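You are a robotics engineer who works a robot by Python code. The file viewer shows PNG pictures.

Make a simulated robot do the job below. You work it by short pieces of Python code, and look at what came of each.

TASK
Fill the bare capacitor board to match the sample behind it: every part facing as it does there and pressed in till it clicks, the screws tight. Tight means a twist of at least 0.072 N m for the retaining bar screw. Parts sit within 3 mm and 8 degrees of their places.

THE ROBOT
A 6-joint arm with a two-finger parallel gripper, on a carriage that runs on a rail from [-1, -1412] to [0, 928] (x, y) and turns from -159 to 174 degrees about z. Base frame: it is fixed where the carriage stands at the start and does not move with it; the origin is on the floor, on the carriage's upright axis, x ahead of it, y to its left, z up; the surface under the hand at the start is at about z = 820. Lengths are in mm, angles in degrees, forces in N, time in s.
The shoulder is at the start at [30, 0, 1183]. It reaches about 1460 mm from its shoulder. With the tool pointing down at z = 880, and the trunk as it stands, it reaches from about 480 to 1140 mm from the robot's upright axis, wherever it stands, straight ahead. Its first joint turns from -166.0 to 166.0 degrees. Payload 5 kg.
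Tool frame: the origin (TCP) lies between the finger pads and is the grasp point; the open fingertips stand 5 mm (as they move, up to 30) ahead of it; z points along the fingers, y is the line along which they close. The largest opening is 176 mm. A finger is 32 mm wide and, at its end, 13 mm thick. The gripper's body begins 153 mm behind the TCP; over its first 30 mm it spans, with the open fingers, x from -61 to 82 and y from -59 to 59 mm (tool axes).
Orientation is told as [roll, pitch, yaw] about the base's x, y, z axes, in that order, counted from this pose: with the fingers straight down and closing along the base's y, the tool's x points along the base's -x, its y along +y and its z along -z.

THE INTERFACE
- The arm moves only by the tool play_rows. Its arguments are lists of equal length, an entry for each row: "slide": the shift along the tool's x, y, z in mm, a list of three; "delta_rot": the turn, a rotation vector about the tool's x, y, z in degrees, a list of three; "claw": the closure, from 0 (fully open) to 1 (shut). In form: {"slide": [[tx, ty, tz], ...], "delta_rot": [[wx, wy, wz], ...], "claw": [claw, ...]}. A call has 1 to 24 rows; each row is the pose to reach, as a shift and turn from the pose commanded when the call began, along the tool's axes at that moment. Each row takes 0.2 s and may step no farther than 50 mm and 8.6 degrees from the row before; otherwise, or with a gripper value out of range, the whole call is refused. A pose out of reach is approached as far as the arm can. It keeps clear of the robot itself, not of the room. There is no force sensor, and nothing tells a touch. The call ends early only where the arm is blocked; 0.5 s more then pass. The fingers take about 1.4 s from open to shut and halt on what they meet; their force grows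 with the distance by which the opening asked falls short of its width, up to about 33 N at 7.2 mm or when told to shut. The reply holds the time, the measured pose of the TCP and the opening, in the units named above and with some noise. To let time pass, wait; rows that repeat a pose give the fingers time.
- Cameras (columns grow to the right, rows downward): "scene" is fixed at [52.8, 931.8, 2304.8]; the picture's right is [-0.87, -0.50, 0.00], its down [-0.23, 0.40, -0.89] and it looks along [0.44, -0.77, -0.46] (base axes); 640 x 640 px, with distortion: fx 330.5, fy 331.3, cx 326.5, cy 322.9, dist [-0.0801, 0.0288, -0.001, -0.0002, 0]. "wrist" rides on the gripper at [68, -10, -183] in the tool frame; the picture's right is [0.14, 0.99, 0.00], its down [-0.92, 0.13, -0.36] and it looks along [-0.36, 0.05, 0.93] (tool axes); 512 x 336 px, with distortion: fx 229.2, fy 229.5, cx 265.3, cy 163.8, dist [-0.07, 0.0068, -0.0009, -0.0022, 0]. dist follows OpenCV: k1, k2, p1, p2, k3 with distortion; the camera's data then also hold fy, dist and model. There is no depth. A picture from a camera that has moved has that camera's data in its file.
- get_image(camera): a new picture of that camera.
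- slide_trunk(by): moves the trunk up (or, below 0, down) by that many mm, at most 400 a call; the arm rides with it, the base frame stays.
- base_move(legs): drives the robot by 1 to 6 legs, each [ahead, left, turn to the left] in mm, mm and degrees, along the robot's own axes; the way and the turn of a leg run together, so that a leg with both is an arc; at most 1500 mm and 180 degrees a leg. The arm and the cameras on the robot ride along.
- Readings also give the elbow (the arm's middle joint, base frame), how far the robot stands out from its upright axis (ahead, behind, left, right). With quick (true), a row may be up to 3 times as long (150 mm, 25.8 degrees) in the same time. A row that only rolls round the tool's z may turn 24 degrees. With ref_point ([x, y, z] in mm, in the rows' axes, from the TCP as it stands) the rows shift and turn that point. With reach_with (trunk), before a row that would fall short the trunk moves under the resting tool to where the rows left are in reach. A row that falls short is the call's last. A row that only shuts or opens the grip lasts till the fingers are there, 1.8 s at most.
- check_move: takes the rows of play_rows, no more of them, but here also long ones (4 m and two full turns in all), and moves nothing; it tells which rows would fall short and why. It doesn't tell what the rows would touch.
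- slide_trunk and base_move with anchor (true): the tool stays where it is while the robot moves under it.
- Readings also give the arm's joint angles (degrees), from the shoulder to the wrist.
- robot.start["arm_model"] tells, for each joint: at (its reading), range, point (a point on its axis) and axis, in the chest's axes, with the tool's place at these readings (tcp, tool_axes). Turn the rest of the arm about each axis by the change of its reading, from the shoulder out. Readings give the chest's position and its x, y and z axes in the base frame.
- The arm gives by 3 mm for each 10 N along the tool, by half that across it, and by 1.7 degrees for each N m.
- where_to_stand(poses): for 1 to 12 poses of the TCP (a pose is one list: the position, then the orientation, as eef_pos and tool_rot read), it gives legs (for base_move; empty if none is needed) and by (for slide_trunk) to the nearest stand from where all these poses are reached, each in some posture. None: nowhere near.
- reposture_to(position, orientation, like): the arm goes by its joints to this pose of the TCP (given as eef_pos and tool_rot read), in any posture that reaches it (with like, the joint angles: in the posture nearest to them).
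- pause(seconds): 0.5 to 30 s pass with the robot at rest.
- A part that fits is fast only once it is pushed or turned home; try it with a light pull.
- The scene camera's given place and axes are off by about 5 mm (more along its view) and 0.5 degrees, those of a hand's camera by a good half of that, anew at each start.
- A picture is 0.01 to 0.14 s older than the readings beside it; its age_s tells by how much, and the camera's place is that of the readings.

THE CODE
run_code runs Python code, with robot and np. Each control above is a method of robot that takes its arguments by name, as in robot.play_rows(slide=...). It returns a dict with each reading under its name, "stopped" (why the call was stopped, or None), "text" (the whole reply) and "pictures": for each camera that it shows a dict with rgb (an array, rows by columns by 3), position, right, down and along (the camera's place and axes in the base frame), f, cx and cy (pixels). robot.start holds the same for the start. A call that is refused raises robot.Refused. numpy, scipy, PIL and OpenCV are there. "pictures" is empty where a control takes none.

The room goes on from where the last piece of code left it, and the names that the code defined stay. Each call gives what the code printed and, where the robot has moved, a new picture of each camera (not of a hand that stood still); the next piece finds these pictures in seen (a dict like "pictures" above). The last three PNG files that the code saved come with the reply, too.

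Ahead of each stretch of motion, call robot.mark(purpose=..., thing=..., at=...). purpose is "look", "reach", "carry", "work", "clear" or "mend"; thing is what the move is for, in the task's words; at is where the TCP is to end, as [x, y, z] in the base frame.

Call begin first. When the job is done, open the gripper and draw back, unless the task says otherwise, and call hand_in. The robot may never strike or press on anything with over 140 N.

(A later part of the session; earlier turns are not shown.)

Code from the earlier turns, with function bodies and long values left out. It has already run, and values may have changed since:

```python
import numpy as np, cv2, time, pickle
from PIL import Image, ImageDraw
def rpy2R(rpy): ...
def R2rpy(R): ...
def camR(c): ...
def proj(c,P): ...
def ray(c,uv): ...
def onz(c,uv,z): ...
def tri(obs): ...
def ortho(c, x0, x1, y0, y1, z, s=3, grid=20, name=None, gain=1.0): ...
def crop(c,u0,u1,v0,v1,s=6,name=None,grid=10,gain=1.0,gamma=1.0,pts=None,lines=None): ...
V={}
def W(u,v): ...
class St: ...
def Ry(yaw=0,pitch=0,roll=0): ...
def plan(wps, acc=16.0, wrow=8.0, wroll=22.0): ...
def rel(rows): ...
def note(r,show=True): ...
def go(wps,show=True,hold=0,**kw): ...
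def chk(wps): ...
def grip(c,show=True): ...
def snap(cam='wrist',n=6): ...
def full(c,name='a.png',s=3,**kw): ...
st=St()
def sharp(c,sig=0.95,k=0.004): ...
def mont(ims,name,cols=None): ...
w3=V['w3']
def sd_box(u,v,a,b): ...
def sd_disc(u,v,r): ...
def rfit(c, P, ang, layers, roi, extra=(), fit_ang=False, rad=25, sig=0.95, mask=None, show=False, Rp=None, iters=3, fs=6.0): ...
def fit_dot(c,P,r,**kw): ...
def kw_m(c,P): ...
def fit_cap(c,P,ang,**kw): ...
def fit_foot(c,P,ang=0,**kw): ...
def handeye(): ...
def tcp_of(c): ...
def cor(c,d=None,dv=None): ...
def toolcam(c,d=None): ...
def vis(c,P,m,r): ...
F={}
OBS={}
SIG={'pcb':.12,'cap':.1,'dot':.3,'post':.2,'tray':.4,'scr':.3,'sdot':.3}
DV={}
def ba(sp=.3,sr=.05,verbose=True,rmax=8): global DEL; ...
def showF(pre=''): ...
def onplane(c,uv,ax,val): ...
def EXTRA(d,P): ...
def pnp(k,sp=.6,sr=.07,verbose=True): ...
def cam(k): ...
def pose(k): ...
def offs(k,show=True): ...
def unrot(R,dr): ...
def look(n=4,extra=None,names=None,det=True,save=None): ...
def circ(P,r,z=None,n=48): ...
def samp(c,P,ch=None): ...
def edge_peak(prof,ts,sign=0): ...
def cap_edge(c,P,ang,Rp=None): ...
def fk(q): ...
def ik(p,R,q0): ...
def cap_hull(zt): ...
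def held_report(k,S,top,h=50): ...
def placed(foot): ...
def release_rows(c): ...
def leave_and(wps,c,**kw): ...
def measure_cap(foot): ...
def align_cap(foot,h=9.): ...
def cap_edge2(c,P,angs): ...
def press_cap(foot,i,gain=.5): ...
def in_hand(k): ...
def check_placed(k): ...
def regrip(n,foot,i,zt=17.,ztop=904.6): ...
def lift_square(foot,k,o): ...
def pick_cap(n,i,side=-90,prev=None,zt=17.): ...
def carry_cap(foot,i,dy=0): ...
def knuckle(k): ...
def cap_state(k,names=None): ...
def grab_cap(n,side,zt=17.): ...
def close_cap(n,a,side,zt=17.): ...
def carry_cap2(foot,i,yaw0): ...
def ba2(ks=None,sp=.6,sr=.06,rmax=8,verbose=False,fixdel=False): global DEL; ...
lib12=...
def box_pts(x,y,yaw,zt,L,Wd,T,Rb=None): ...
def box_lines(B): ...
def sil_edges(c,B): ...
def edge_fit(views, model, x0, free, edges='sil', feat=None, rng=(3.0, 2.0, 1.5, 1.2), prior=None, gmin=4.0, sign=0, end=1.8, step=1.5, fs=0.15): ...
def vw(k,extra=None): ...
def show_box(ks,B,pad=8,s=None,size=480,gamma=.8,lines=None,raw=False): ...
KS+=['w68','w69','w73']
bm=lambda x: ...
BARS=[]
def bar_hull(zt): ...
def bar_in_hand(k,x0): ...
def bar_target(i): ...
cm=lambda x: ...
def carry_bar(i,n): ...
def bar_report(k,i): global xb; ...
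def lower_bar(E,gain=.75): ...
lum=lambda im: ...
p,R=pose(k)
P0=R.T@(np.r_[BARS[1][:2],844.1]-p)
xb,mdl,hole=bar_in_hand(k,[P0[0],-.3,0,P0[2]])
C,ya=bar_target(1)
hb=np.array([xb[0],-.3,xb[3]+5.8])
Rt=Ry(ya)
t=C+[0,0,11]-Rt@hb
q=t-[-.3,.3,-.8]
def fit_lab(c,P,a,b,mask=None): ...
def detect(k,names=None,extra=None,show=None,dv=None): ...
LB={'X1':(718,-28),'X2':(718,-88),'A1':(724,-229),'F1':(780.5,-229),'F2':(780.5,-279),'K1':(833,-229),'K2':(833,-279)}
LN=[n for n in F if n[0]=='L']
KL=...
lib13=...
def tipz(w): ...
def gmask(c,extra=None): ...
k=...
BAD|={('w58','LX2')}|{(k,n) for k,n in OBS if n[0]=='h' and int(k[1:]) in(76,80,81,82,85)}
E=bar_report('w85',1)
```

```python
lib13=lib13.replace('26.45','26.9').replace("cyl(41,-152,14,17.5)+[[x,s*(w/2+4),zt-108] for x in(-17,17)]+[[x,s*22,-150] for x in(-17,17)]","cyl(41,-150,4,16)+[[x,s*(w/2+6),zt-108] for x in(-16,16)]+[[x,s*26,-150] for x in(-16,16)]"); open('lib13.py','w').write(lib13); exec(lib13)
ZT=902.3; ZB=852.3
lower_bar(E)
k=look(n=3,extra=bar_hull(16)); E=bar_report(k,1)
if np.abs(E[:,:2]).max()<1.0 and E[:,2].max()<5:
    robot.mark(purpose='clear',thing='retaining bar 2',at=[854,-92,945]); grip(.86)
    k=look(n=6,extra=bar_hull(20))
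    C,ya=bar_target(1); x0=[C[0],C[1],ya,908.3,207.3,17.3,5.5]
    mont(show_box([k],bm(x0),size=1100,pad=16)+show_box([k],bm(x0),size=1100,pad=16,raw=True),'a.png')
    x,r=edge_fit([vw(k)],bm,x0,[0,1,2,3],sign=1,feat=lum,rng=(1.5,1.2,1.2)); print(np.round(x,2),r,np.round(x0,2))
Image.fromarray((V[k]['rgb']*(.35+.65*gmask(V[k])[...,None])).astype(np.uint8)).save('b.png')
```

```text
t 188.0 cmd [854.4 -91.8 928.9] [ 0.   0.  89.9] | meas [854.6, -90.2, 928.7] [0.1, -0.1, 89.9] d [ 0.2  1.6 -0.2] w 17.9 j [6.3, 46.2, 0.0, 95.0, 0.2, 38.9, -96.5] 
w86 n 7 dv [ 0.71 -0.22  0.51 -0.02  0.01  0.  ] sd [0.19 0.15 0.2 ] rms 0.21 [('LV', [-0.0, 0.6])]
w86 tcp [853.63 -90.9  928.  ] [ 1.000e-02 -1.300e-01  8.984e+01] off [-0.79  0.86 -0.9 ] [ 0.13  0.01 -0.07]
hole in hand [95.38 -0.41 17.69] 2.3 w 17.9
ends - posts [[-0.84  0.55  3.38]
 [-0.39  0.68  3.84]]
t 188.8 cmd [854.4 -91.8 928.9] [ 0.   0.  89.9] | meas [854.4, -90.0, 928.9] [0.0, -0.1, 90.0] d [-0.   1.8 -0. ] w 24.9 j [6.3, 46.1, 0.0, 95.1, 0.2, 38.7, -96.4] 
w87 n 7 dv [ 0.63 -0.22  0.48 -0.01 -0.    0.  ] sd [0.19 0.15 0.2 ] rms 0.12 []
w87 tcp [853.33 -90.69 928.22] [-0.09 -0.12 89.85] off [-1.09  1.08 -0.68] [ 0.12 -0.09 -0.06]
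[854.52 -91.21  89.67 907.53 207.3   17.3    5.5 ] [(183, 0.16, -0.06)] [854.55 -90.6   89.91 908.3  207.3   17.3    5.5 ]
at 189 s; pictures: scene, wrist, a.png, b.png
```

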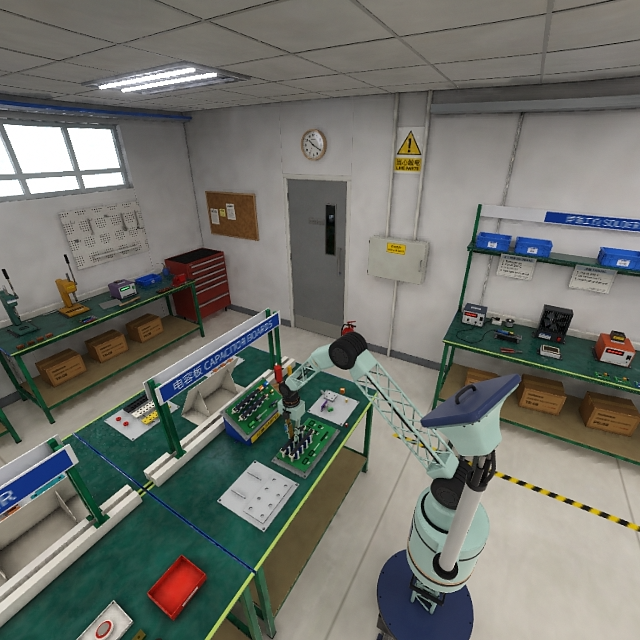

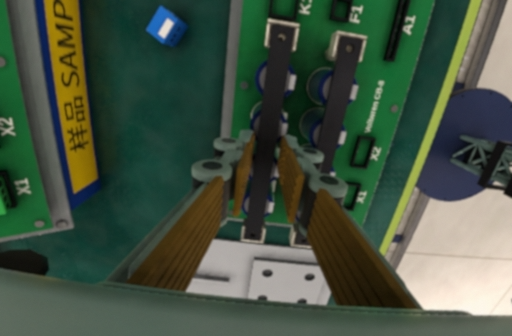

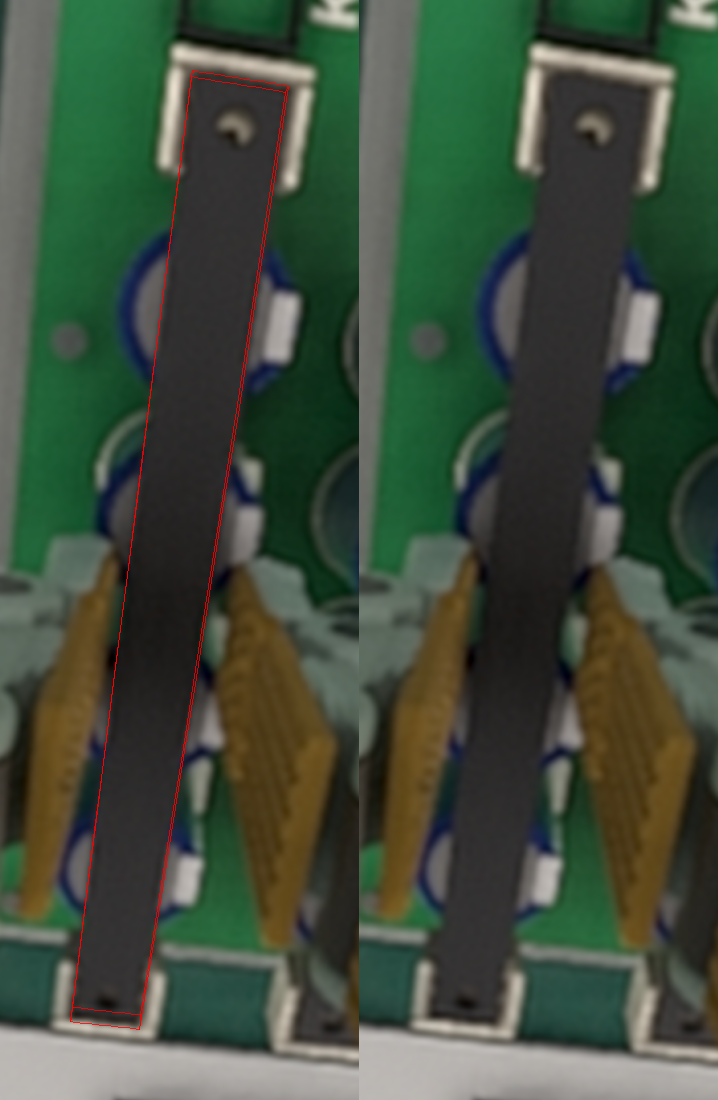

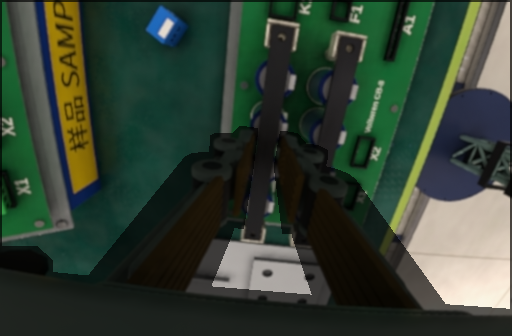

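```python
blue=lambda im:im[...,2]-im[...,1]
ks=['w1','w4','w8','w22','w46','w76','w80','w85','w87']
x,r=edge_fit([vw(k) for k in ks],bm,[963,-186,125,857,29,22,35],range(7),feat=blue,sign=-1,rng=(4,3,2,1.2,1.2),gmin=2); print(np.round(x,2),r); XBLUE=x
mont(show_box(['w4','w8','w46','w80','w87','w1'],bm(x),size=420,pad=6),'a.png',3)
ims=[]
for k in ['w85','w76','w1','w17']:
    ims.append(ortho(sharp(cam(k),.9,.03),710,885,-310,-180,858,s=5,grid=10,gain=1.6))
mont(ims[:2]+ims[2:],'b.png',4)
```

```text
[ 972.54 -190.55  147.74  856.03   20.35   28.45   35.06] [(37, 0.37, -0.28), (47, 0.37, -0.1), (69, 0.11, -0.04), (73, 0.16, -0.05), (65, 0.14, -0.09), (76, 0.25, 0.08), (76, 0.22, 0.09), (76, 0.08, -0.01), (79, 0.31, 0.18)]
at 189 s; pictures: a.png
```

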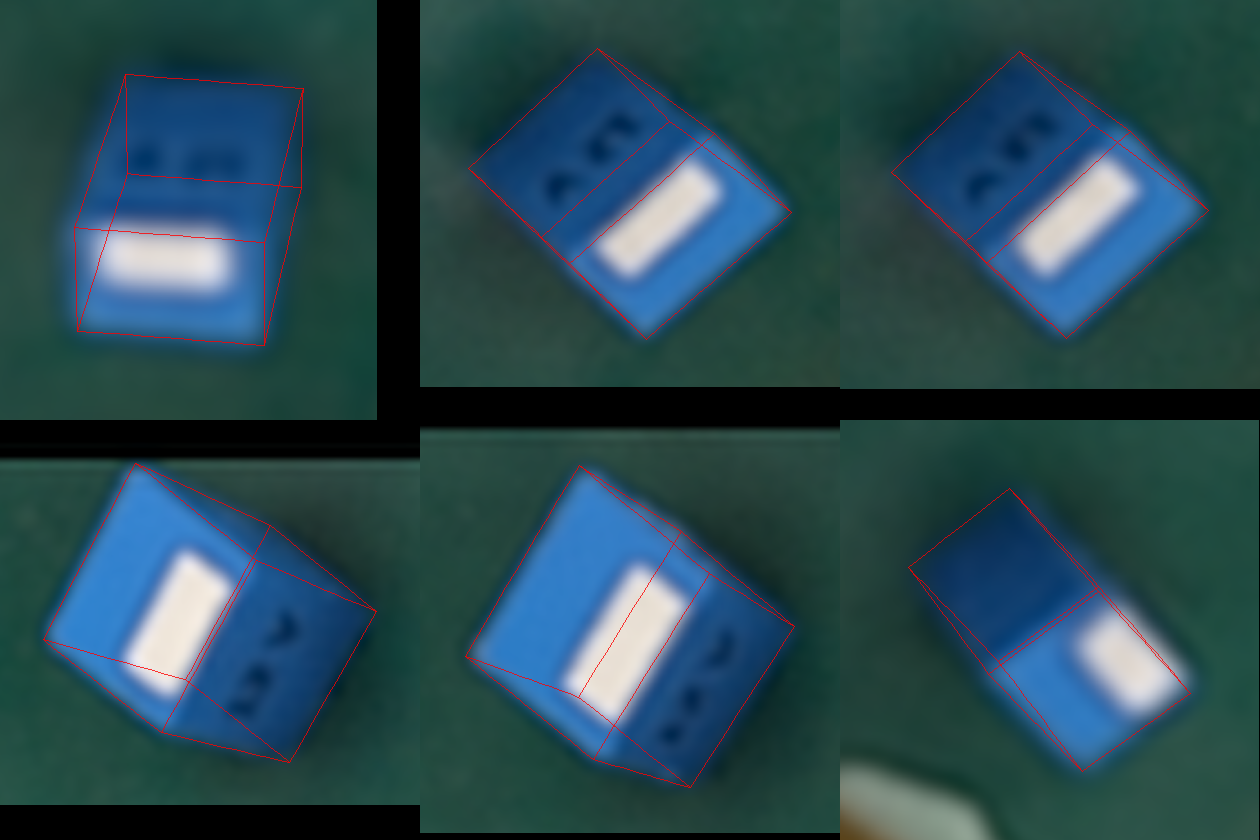

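```python
grn=lambda im:np.log(im[...,1]+8)*60
SK={'K1':([854.4,-229,90,858,35,27,6],['w1','w0','w3','w85','w87']),'K2':([854.4,-279,90,858,35,27,6],['w1','w0','w3','w8','w13','w17','w22','w46','w50','w57','w62']),
    'F1':([798.4,-229,90,858,19,19,6],['w1','w0','w85','w87']),'F2':([798.4,-279,90,858,19,19,6],['w1','w0','w4','w8','w17','w22','w46','w57','w62']),
    'A1':([736.5,-229,90,858,79,9,6],['w4','w13','w29','w39','w62','w85','w58']),'X1':([736.5,-27.6,90,858,38,20,6],['w4','w5','w17','w35','w36','w50','w54','w62','w69','w73']),'X2':([736.5,-87.6,90,858,38,20,6],['w4','w5','w8','w13','w22','w29','w35','w46','w57','w69','w76'])}
SX={}; ims=[]
sm=lambda x:box_pts(x[0],x[1],x[2],x[3],x[4],x[5],x[3]-ZB)
for n,(x0,ks) in SK.items():
    x,r=edge_fit([vw(k,cap_hull(10) if 30<V[k]['w']<37 else None) for k in ks],sm,x0,[0,1,3,4,5],feat=grn,sign=1,rng=(2.5,1.5,1.2,1.2),gmin=3,prior={3:(858,3)}); print(n,np.round(x,2),r); SX[n]=x
    kk={'K1':'w1','K2':'w3','F1':'w85','F2':'w22','A1':'w29','X1':'w73','X2':'w22'}[n]
    ims+=show_box([kk],sm(x),size=370,pad=5,gamma=.55)
mont(ims,'a.png',4)
mont(show_box(['w73','w69'],sm(SX['X1']),size=480,pad=5,gamma=.5,raw=True)+show_box(['w3'],sm(SX['K2']),size=480,pad=5,gamma=.5,raw=True)+show_box(['w85'],sm(SX['F1']),size=480,pad=5,gamma=.5,raw=True)+show_box(['w29','w85'],sm(SX['A1']),size=480,pad=5,gamma=.5,raw=True),'b.png',3)
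```

```text
K1 [ 853.95 -227.7    90.    856.09   35.09   28.      6.  ] [(52, 0.26, 0.24), (33, 0.13, 0.07), (34, 0.23, -0.07), (38, 0.24, -0.13), (36, 0.15, 0.14)]
K2 [ 853.92 -277.81   90.    856.58   33.16   28.26    6.  ] [(51, 0.21, -0.17), (32, 0.27, -0.01), (60, 0.1, -0.05), (27, 0.21, 0.08), (52, 0.18, -0.01), (49, 0.14, 0.1), (40, 0.15, 0.11), (30, 0.11, -0.03), (47, 0.1, 0.0), (31, 0.15, 0.04), (42, 0.1, 0.03)]
F1 [ 798.37 -227.14   90.    855.21   19.79   18.4     6.  ] [(33, 0.12, -0.02), (19, 0.16, -0.01), (38, 0.14, -0.01), (35, 0.12, 0.0)]
F2 [ 798.01 -277.69   90.    856.57   18.93   18.48    6.  ] [(35, 0.12, -0.07), (20, 0.16, -0.01), (26, 0.19, 0.19), (30, 0.11, -0.01), (28, 0.21, 0.11), (32, 0.09, 0.01), (29, 0.12, -0.06), (29, 0.15, -0.07), (26, 0.18, 0.17)]
A1 [ 737.64 -227.11   90.    857.35   74.4     7.95    6.  ] [(58, 0.2, -0.0), (25, 0.1, -0.09), (18, 0.06, -0.05), (15, 0.14, 0.14), (60, 0.13, 0.1), (83, 0.08, -0.01)]
X1 [737.72 -27.71  90.   856.4   37.49  19.87   6.  ] [(52, 0.22, -0.14), (39, 0.24, -0.14), (81, 0.22, -0.12), (80, 0.14, 0.02), (75, 0.11, -0.03), (77, 0.14, 0.1), (70, 0.18, 0.04), (65, 0.12, 0.02), (60, 0.27, -0.1), (64, 0.17, 0.04)]
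X2 [737.56 -87.63  90.   856.51  37.38  19.91   6.  ] [(50, 0.3, -0.26), (36, 0.42, -0.06), (78, 0.19, -0.05), (76, 0.08, -0.02), (81, 0.22, -0.08), (78, 0.17, 0.08), (71, 0.09, 0.04), (72, 0.17, -0.01), (72, 0.21, 0.07), (67, 0.2, -0.01), (47, 0.22, 0.05)]
at 189 s; pictures: a.png, b.png
```

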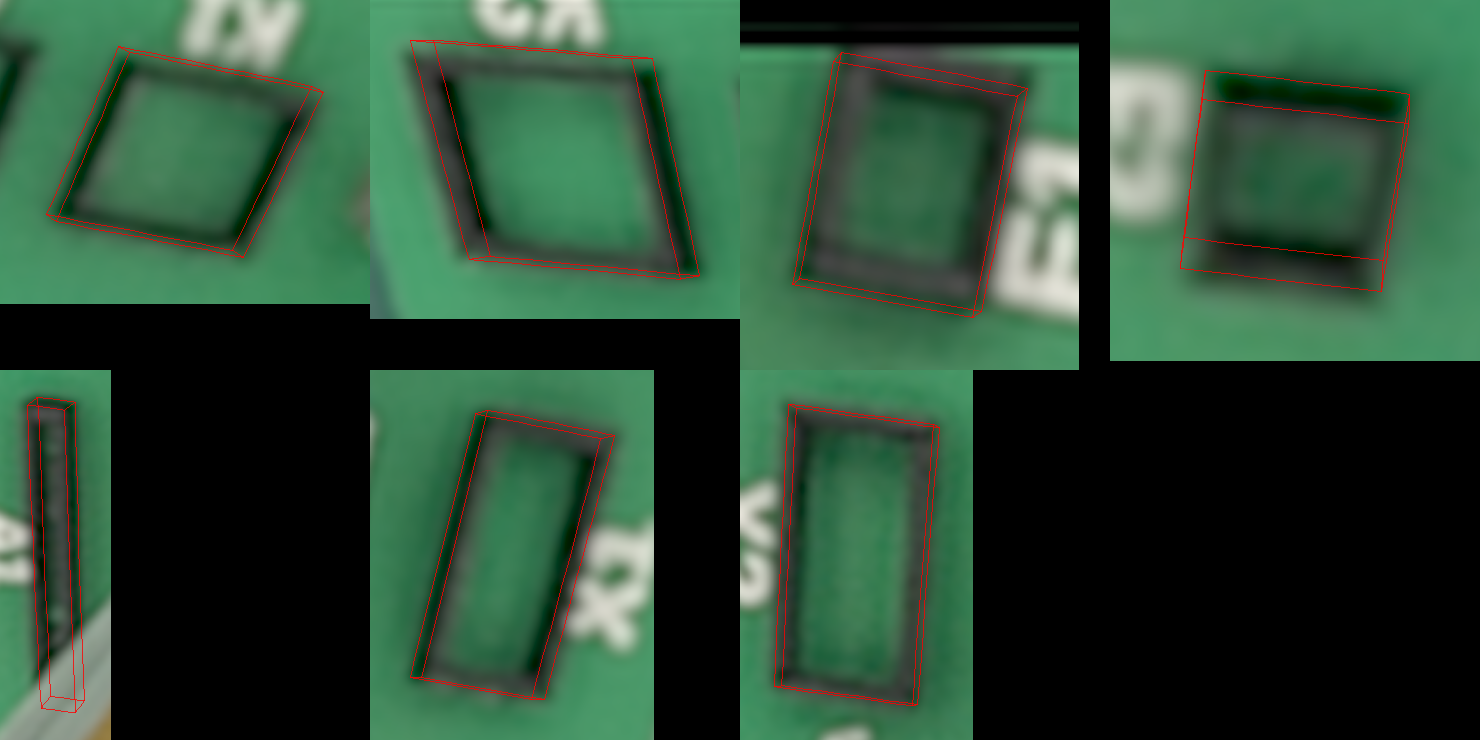

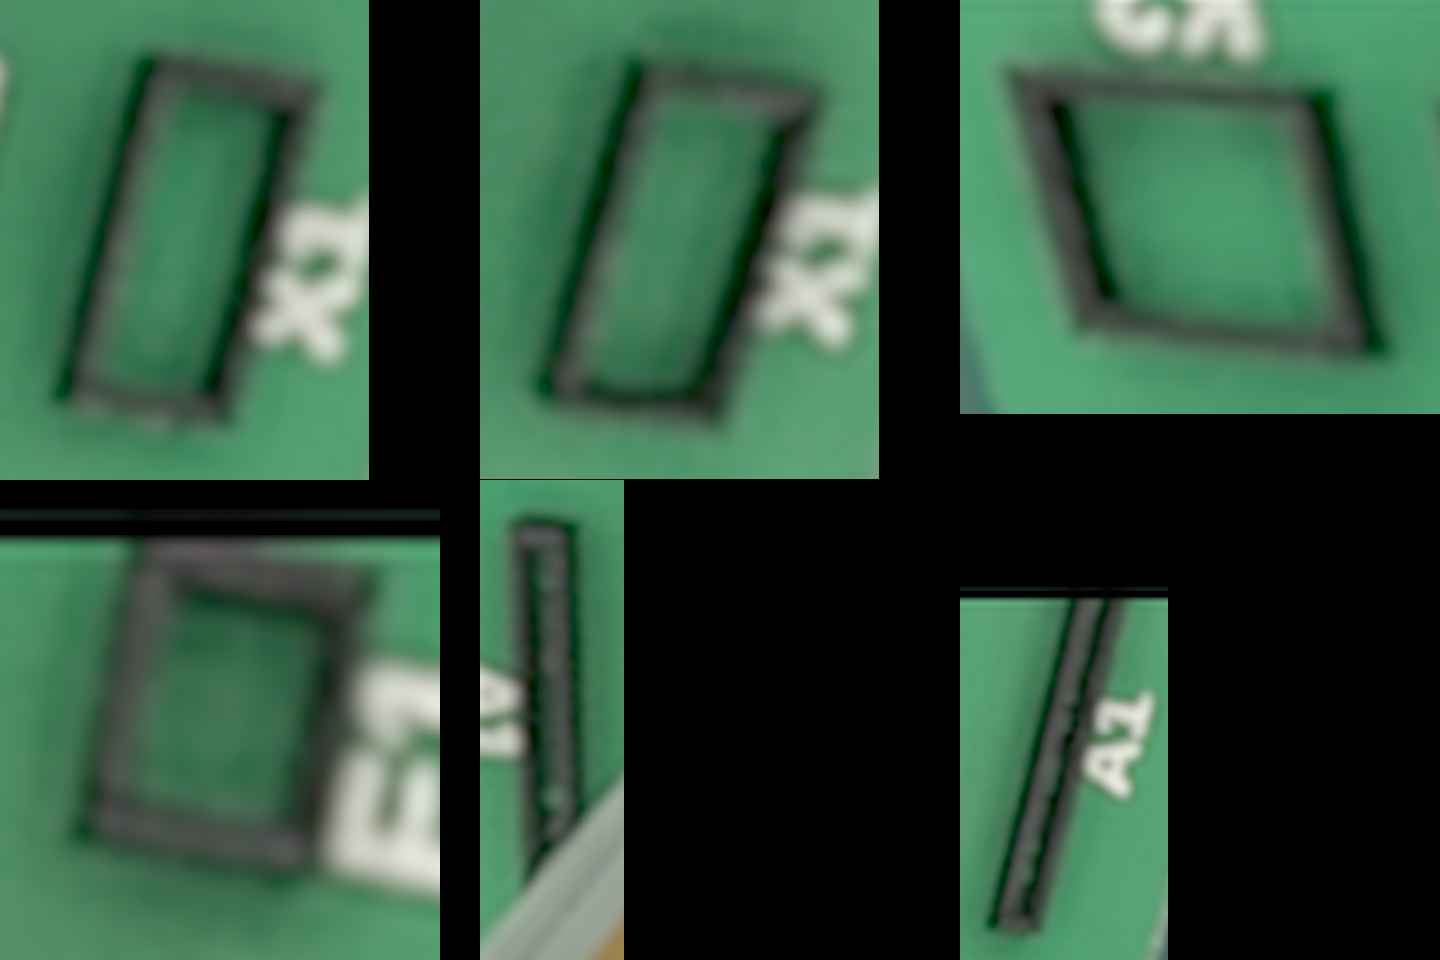

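```python
lib14=r'''
def inner_edges(c,B):
    E=[]; cen=proj(c,B.mean(0))
    for a,b in [(0,1),(1,2),(2,3),(3,0)]:
        o=c['position']; m=(B[a]+B[b])/2; n=m-B[:4].mean(0); n[2]=0
        E.append((a,b) if (o-m)@n>0 else (a+4,b+4))
    return E
'''
open('lib14.py','w').write(lib14); exec(lib14)
lib12=lib12.replace("if edges=='both' else edges","if edges=='both' else inner_edges(c,B) if edges=='inner' else edges").replace("B.mean(0) if edges=='sil'","B.mean(0) if edges in('sil','inner')"); open('lib12.py','w').write(lib12); exec(lib12)
SI={}; ims=[]
for n,(x0,ks) in SK.items():
    x0=SX[n].copy(); x0[4]-=5.5; x0[5]-=5.5; x0[3]=856
    if n=='A1': continue
    x,r=edge_fit([vw(k,cap_hull(10) if 30<V[k]['w']<37 else None) for k in ks],sm,x0,[0,1,3,4,5],edges='inner',feat=grn,sign=-1,rng=(1.5,1.2,1.2),gmin=3,prior={3:(856,2)},end=2.5); print(n,np.round(x,2),r); SI[n]=x
x,r=edge_fit([vw(k) for k in ['w85','w87','w76','w80','w29','w39','w62','w60','w4']],sm,SX['A1'],[0,1,3,4,5],feat=grn,sign=1,rng=(2.5,1.5,1.2,1.2),gmin=3); print(np.round(x,2),r)
```

```text
K1 [ 854.3  -227.66   90.    857.82   29.91   21.77    6.  ] [(42, 0.24, 0.02), (26, 0.07, 0.04), (33, 0.16, 0.15), (35, 0.18, -0.01), (31, 0.28, -0.25)]
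K2 [ 854.52 -277.71   90.    856.     30.29   21.51    6.  ] [(44, 0.14, 0.11), (26, 0.26, 0.26), (56, 0.09, -0.04), (22, 0.14, -0.09), (45, 0.14, 0.03), (40, 0.15, -0.1), (35, 0.11, -0.1), (19, 0.13, 0.08), (41, 0.1, 0.01), (20, 0.15, 0.02), (35, 0.2, 0.14)]
F1 [ 798.14 -227.68   90.    855.03   14.3    12.55    6.  ] [(23, 0.36, 0.13), (8, 0.55, 0.55), (36, 0.07, -0.02), (26, 0.14, -0.01)]
F2 [ 798.36 -277.47   90.    856.45   16.08   11.43    6.  ] [(26, 0.21, 0.06), (8, 0.15, 0.15), (15, 0.28, 0.28), (20, 0.11, -0.11), (19, 0.12, -0.05), (22, 0.15, -0.01), (22, 0.12, 0.01), (22, 0.17, -0.1), (18, 0.26, -0.0)]
X1 [737.45 -27.66  90.   854.54  32.19  15.03   6.  ] [(42, 0.26, 0.26), (32, 0.24, 0.22), (65, 0.11, 0.02), (65, 0.15, -0.08), (61, 0.16, -0.02), (62, 0.15, 0.08), (57, 0.23, 0.21), (52, 0.13, -0.02), (49, 0.25, -0.24), (53, 0.31, -0.03)]
X2 [737.3  -87.66  90.   854.36  32.52  14.85   6.  ] [(41, 0.32, 0.32), (27, 0.46, 0.46), (63, 0.12, 0.0), (61, 0.22, -0.11), (65, 0.13, -0.04), (62, 0.19, -0.13), (57, 0.19, 0.09), (59, 0.1, 0.06), (60, 0.16, 0.13), (56, 0.22, -0.12), (39, 0.18, 0.01)]
[ 737.61 -227.28   90.    857.17   74.41    8.16    6.  ] [(83, 0.09, 0.04), (81, 0.09, 0.03), (67, 0.27, -0.27), (70, 0.34, -0.32), (18, 0.09, -0.02), (15, 0.19, 0.13), (60, 0.14, 0.12), (16, 0.15, 0.15), (57, 0.2, 0.04)]
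at 189 s; pictures: none, as the robot has not moved
```

```python
SOCK={'K1':[854.4,-227.7],'K2':[854.45,-277.7],'F1':[798.35,-227.65],'F2':[798.35,-277.65],'X1':[737.45,-27.65],'X2':[737.42,-87.65],'A1':[737.5,-227.55]}
for n in F:
    if n[0]=='h' or n in('c00','c10','c11'): F[n]['gone']=True
R=Ry(57.7); t=np.array([972.5,-190.55,861.8])-R@np.array([0,-.2,0]); q=t-[0,0,-1.3]; x,y=st.p[:2]
robot.mark(purpose='reach',thing='blue relay',at=t.round(1).tolist())
go([dict(p=[x,y,940],v=6,r=1),dict(p=[x,y,962],v=20,r=12),dict(p=np.r_[q[:2],950],R=R,r=30,claw=.8,at=.1),dict(p=np.r_[q[:2],892],v=22,r=1),dict(p=q,v=10)],acc=12)
k=look(n=6); full(sharp(V[k],.9,.03),'b.png',s=3)
x,r=edge_fit([vw(k)],bm,XBLUE,[0,1,2,4,5],edges='top',rng=(2,1.2,1.2)); print(np.round(x,2),r)
mont(show_box([k],bm(x),size=700),'a.png')
```

```text
t 192.1 cmd [ 972.3 -190.4  863.1] [ 0.   0.  57.7] | meas [972.4, -191.0, 862.2] [0.1, 0.0, 57.7] d [ 0.1 -0.6 -0.9] w 34.7 j [11.5, 59.3, 0.0, 72.6, 0.1, 48.2, -69.1] 
w88 n 2 dv [-0.02  0.04 -0.28  0.   -0.01  0.  ] sd [0.24 0.2  0.41] rms 0.08 []
w88 tcp [ 971.87 -190.78  861.24] [ 3.000e-02 -1.000e-02  5.764e+01] off [-0.46 -0.33 -1.86] [ 0.03  0.02 -0.06]
[ 972.22 -190.57  148.99  856.03   20.63   28.37   35.06] [(71, 0.09, 0.01)]
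at 192 s; pictures: scene, wrist, b.png, a.png
```

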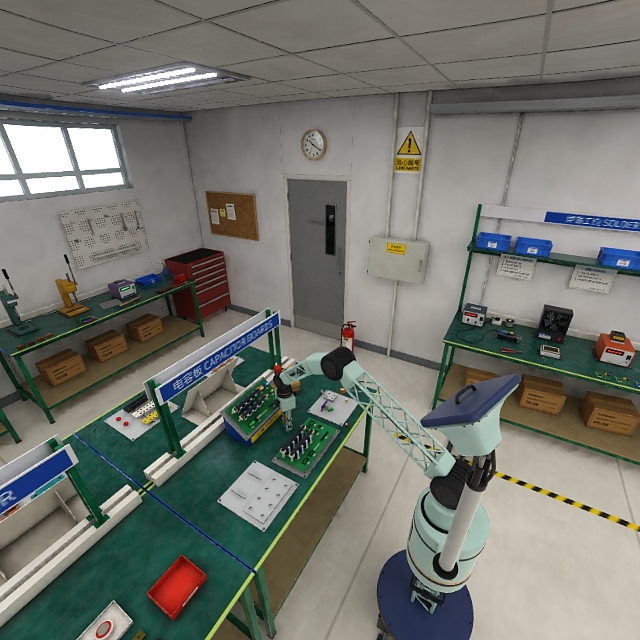

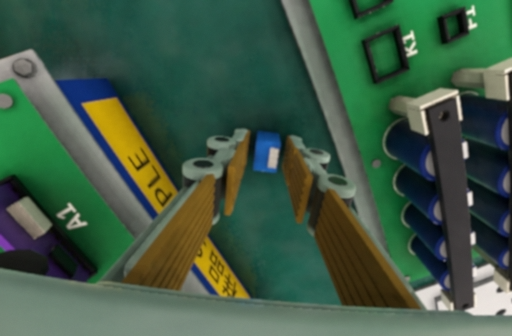

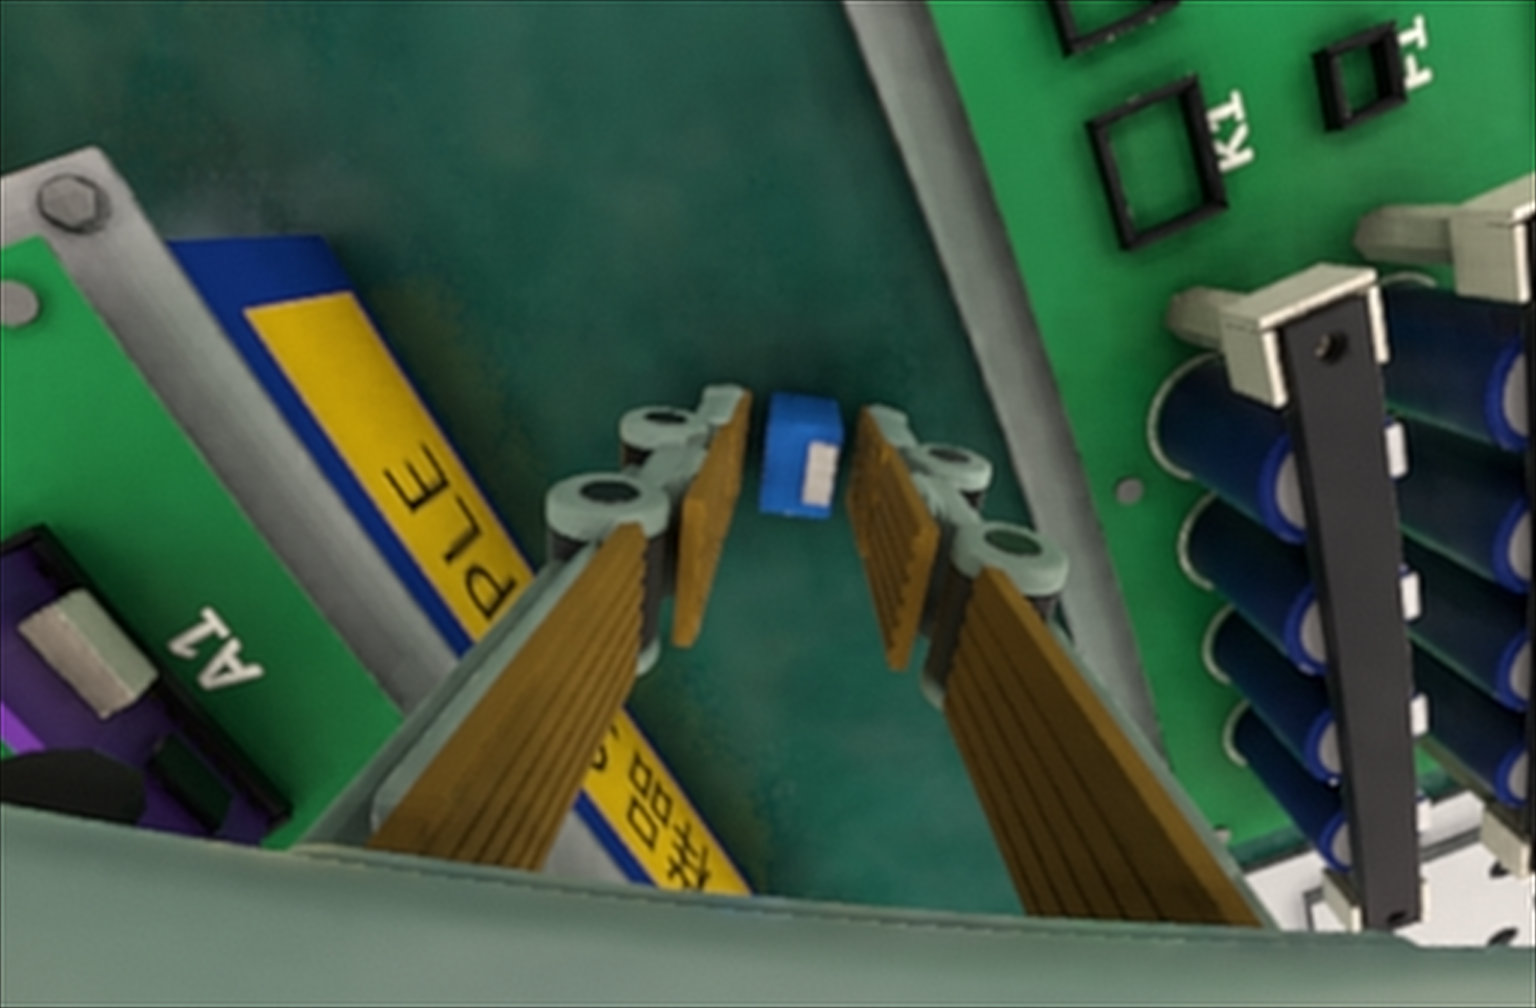

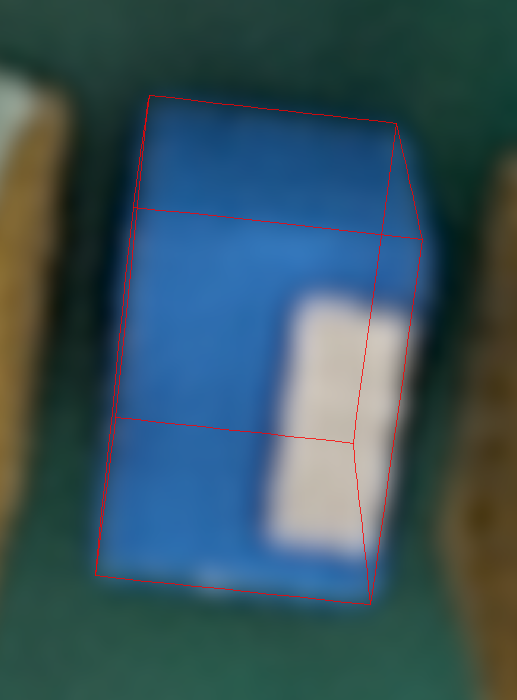

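```python
lib14+=r'''
def fit_rect(c,P,ang,a,b,marg=2.,mask=None,sz=True,**kw):
    if sz: return rfit(c,P,ang,lambda u,v,e:[sd_box(u,v,e[0],e[1])],lambda u,v,e:sd_box(u,v,e[0],e[1])-marg,extra=[a,b],fit_ang=True,rad=max(a,b)/2+6,mask=mask,**kw)
    return rfit(c,P,ang,lambda u,v,e:[sd_box(u,v,a,b)],lambda u,v,e:sd_box(u,v,a,b)-marg,fit_ang=True,rad=max(a,b)/2+6,mask=mask,**kw)
def tri_rect(ks,P,ang,a,b,marg=2.,show=True):
    P=np.array(P,float)
    for it in range(2):
        obs=[]; os_=[]
        for k in ks:
            c=cam(k); o=fit_rect(c,P,ang,a,b,marg); obs.append((c,o['uv'])); os_.append(o)
        P,e=tri(obs); ang=np.median([o['ang'] for o in os_])
    if show: print(np.round(P,2),'ang',np.round([o['ang'] for o in os_],1),'size',np.round(np.median([o['e'] for o in os_],0),2),'res',np.round(np.abs(e).max(1),2))
    return P,ang
def part_hull(zt,a=18,b=12,h=45): return [[x,y,z] for x in(-a,a) for y in(-b,b) for z in(zt-1,zt+h)]
'''
open('lib14.py','w').write(lib14); exec(lib14)
a=np.radians(148); P0=np.array([972.5+5*np.cos(a),-190.55+5*np.sin(a),856])
PL,al=tri_rect(['w8','w22','w46','w76','w80','w85','w87','w88','w4'],P0,148,8,19)
d=PL[:2]-XBLUE[:2]; print('label offset front,side',d@[np.cos(a),np.sin(a)],d@[-np.sin(a),np.cos(a)])
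grip(1.0)
k=look(n=6,extra=part_hull(5)); p,R=pose(k); o=fit_rect(cam(k),PL,al,8,19); L=R.T@(o['P']-p); print(o,L)
tc=toolcam(V[k]); o2=fit_rect(tc,L,90,8,19); print(o2)
crop(sharp(tc,.9,.03),240,295,120,185,s=12,grid=0,name='a.png')
```

```text
[ 967.13 -187.34  857.43] ang [148.8 148.2 148.4 148.1 148.  148.1 148.4 149.2 148.9] size [ 8.05 18.46] res [0.02 0.11 0.17 0.52 0.34 0.16 0.4  0.06 0.2 ]
label offset front,side 6.28466377236652 0.14183845709391552
t 193.3 cmd [ 972.3 -190.4  863.1] [ 0.   0.  57.7] | meas [972.4, -191.0, 862.3] [0.0, -0.1, 57.7] d [ 0.1 -0.6 -0.8] w 20.7 j [11.5, 59.3, 0.0, 72.6, 0.0, 48.1, -69.1] 
w89 n 2 dv [ 0.02  0.04 -0.26  0.   -0.01  0.  ] sd [0.24 0.2  0.41] rms 0.06 []
w89 tcp [ 971.87 -190.82  861.35] [ 0.000e+00 -1.000e-02  5.764e+01] off [-0.46 -0.38 -1.75] [ 0.01 -0.   -0.06]
{'P': array([ 967.46148683, -187.48758953,  857.42864081]), 'ang': np.float64(148.25994898211547), 'e': array([ 7.29209447, 19.02830424]), 'uv': array([272.39203369, 157.74645822]), 'rms': np.float64(5.95178671402302), 'n': 326} [-0.45513145  5.51007253  3.91863295]
{'P': array([-0.45155821,  5.50995731,  3.91863295]), 'ang': np.float64(89.37373863070566), 'e': array([ 7.29047837, 19.02587798]), 'uv': array([272.39251658, 157.7425695 ]), 'rms': np.float64(5.944792532030591), 'n': 326}
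at 193 s; pictures: scene, wrist, a.png
```

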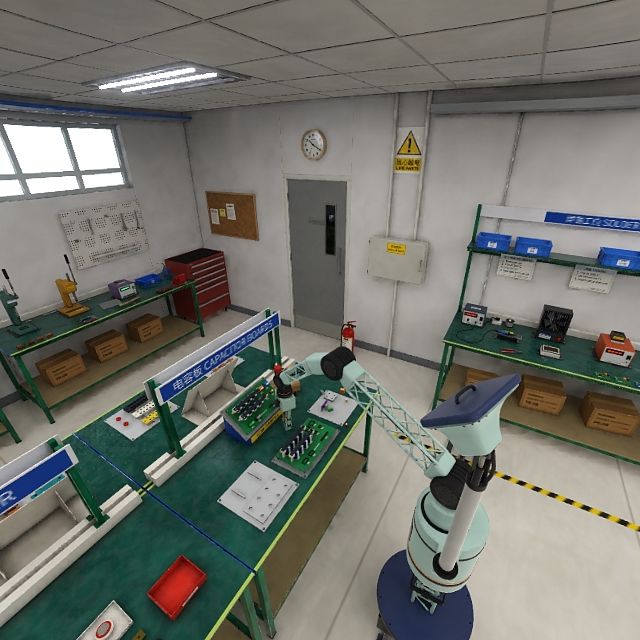

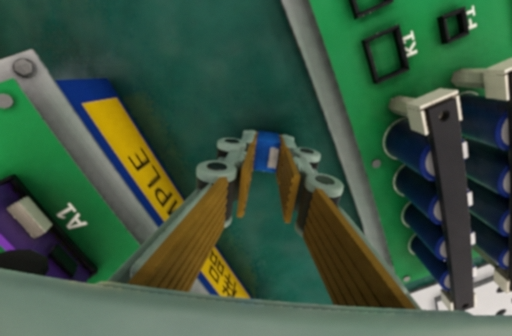

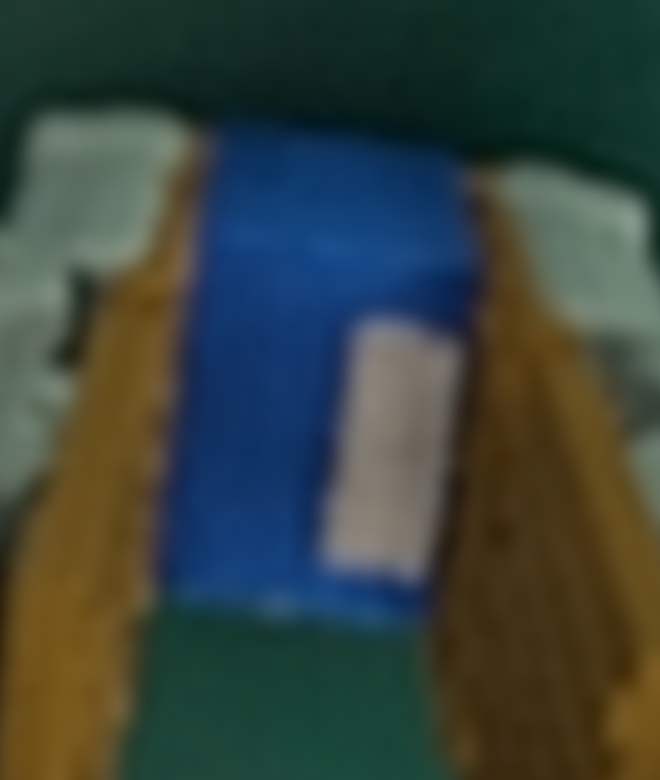

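```python
import inspect
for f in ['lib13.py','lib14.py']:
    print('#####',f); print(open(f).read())
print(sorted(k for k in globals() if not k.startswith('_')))
print(st.r['text'])
full(cam('w89'),'a.png') if 'name' not in inspect.signature(full).parameters else full(cam('w89'),name='a.png')
```

```text
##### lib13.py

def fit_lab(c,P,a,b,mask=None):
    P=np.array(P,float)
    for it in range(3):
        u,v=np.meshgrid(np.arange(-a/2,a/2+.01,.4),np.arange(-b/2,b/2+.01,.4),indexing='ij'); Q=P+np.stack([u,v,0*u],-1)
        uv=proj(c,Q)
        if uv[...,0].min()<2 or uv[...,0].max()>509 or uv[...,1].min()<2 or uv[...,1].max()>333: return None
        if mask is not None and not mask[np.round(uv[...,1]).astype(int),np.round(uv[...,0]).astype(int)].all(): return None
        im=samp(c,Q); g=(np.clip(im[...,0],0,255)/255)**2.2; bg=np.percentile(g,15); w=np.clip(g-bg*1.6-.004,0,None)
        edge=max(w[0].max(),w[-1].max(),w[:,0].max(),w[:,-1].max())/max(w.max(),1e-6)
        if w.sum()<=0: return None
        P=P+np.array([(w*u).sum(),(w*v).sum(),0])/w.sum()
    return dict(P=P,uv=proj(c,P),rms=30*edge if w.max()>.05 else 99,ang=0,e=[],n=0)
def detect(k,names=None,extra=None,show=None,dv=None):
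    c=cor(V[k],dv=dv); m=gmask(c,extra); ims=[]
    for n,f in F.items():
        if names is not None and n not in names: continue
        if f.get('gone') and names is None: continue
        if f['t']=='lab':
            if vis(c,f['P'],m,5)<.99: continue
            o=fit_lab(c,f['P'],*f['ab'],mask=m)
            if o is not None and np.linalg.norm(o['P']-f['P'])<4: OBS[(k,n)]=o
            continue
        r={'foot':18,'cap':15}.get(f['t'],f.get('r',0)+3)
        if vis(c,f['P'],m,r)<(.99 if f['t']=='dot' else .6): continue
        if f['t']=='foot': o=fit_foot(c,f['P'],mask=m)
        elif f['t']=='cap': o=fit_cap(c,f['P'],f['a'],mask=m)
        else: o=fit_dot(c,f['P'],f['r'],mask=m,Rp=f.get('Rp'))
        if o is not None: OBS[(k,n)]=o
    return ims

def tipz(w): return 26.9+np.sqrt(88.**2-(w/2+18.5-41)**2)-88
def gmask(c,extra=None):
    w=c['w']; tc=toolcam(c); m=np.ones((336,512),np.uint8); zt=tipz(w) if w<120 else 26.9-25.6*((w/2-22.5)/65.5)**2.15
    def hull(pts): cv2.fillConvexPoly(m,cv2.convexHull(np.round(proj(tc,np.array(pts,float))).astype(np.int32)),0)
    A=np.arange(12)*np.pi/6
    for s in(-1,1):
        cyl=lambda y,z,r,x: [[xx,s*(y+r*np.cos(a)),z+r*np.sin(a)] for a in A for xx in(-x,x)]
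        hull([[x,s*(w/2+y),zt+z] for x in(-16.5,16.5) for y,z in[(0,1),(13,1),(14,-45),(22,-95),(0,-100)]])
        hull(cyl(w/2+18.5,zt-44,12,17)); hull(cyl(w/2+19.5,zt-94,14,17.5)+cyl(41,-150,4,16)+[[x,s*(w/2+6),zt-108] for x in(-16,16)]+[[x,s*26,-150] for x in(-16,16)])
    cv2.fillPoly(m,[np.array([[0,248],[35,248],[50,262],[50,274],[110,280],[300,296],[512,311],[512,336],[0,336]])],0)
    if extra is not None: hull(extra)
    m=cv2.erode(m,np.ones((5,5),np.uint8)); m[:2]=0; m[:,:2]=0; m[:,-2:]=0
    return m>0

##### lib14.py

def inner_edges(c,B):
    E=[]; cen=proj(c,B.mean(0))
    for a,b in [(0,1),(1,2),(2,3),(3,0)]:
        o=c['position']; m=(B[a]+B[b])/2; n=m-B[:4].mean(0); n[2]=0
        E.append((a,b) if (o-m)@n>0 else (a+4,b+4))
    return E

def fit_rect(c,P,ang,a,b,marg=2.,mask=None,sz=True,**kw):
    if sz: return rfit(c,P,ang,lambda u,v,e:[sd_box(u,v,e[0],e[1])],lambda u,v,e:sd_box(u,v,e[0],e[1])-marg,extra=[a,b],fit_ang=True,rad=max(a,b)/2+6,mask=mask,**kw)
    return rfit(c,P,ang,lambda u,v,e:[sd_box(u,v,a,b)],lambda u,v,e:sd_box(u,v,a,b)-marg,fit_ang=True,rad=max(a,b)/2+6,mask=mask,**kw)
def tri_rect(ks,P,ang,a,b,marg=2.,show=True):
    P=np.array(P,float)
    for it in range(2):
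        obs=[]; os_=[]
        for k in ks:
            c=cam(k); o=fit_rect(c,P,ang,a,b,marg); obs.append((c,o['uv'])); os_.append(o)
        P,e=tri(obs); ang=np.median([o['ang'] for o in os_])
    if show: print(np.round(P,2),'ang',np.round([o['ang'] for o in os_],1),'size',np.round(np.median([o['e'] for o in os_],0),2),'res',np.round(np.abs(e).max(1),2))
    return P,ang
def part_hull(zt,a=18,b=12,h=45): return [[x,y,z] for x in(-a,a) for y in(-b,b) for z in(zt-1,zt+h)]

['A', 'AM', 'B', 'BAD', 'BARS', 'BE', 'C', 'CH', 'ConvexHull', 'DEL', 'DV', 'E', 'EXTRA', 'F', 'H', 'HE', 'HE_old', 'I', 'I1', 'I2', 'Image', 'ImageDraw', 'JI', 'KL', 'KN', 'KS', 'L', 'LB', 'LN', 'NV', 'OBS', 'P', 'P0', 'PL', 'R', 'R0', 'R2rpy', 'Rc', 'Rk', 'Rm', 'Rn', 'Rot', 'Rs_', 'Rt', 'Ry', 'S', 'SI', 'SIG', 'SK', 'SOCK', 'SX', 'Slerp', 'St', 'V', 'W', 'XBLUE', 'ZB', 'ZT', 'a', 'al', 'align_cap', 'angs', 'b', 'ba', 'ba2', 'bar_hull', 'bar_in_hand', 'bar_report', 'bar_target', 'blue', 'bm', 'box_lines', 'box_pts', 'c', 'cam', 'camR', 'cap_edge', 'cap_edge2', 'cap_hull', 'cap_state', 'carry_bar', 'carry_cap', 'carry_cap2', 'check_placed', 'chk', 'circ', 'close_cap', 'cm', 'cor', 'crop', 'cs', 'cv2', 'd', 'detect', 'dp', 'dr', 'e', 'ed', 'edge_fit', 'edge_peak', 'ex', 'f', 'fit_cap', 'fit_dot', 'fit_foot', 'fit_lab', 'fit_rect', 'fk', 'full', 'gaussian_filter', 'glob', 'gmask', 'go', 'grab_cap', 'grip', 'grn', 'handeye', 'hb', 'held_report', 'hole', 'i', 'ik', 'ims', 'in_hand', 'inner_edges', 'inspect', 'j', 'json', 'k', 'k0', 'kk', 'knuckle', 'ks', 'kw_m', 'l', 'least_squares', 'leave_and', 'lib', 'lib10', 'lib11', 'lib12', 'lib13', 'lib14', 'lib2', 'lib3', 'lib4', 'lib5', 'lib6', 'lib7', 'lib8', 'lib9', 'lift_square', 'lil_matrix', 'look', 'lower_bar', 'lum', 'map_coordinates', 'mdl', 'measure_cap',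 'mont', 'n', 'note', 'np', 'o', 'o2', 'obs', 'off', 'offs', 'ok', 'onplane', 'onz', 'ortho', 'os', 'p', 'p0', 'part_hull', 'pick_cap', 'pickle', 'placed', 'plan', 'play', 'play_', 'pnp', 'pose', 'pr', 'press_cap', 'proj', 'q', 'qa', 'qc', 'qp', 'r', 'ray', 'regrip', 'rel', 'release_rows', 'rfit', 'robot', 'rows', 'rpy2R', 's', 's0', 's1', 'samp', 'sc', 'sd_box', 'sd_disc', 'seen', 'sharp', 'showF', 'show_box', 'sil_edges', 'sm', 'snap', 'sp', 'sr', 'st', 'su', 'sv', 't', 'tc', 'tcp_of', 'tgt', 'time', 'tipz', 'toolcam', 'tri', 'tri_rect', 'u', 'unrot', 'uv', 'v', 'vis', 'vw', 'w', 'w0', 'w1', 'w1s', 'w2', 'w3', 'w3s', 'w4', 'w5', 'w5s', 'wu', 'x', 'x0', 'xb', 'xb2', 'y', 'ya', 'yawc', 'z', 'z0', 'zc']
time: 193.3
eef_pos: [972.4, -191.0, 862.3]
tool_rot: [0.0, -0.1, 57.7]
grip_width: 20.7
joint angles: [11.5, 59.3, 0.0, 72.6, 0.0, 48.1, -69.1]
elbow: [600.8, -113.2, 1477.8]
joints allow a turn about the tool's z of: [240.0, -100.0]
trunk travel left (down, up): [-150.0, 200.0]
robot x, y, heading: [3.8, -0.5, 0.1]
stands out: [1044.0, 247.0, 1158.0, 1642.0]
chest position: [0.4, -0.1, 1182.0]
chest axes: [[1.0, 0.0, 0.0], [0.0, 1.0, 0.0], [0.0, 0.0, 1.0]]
at 193 s; pictures: a.png
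```

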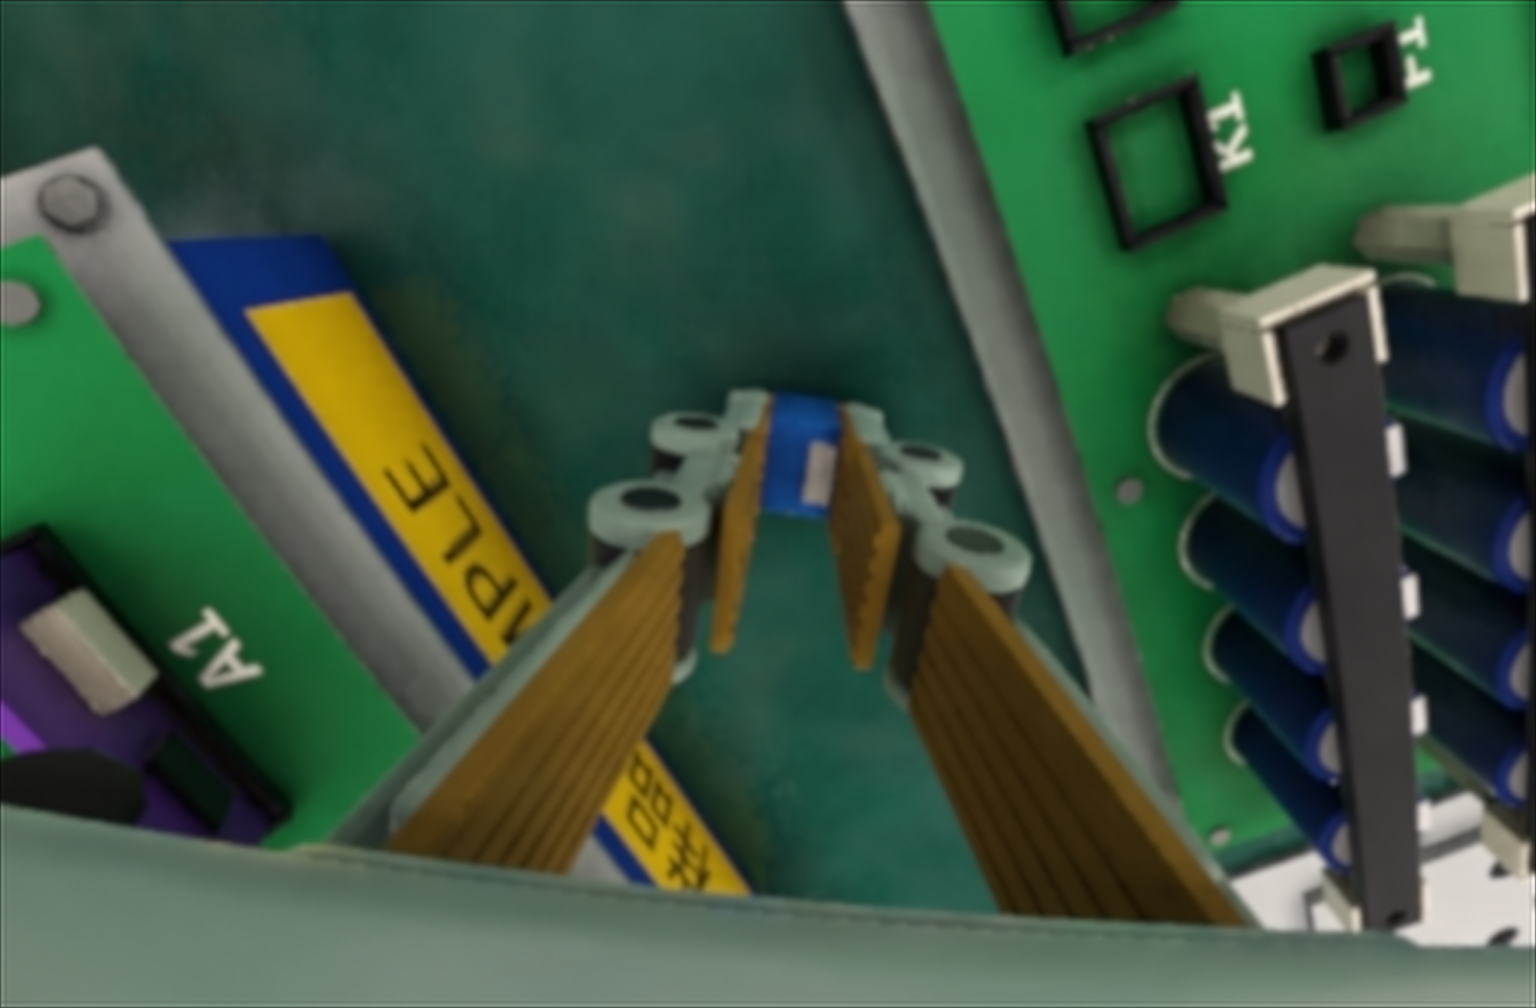

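```python
print(SOCK, XBLUE, pose('w89'))
Rt=Ry(90); top=np.array([-.45,-.25,3.9]); S=np.r_[SOCK['K2'][:2],ZB]
t=S+[0,0,10]-Rt@(top+[0,0,36.4]); print(t)
robot.mark(purpose='carry',thing='blue relay',at=(t-[0,0,10]).round(1).tolist())
q=t-[.2,.2,-.8]
go([dict(p=[st.p[0],st.p[1],st.p[2]+12],v=12,r=1),dict(p=[st.p[0],st.p[1],935],r=28,v=30),dict(p=[q[0],q[1],940],R=Rt,r=24,v=40),dict(p=q,v=12)],acc=11)
k=look(extra=part_hull(3.9)); full(cam(k),'a.png')
```

```text
{'K1': [854.4, -227.7], 'K2': [854.45, -277.7], 'F1': [798.35, -227.65], 'F2': [798.35, -277.65], 'X1': [737.45, -27.65], 'X2': [737.42, -87.65], 'A1': [737.5, -227.55]} [ 972.53899891 -190.55206676  147.73871307  856.03140621   20.347907
   28.45158903   35.05996411] (array([ 971.87206388, -190.82195738,  861.34687119]), array([[-5.35234041e-01, -8.44703806e-01,  5.11265868e-05],
       [-8.44703787e-01,  5.35234040e-01,  1.88384552e-04],
       [-1.86493838e-04,  5.76430035e-05, -9.99999981e-01]]))
[ 854.2  -278.15  902.6 ]
t 196.3 cmd [ 854.  -278.3  903.4] [ 0.  0. 90.] | meas [855.2, -277.5, 903.3] [0.3, 0.0, 90.0] d [ 1.2  0.8 -0.1] w 20.7 j [18.6, 50.5, 0.0, 88.5, -0.1, 41.3, -108.4] 
w90 n 4 dv [ 0.34 -0.65  0.18 -0.03 -0.01  0.  ] sd [0.21 0.19 0.37] rms 0.26 [('t01', [0.6, -0.0])]
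w90 tcp [ 854.27 -278.02  902.21] [3.40e-01 5.00e-02 8.99e+01] off [ 0.27  0.33 -1.19] [-0.05  0.34 -0.1 ]
at 196 s; pictures: scene, wrist, a.png
```

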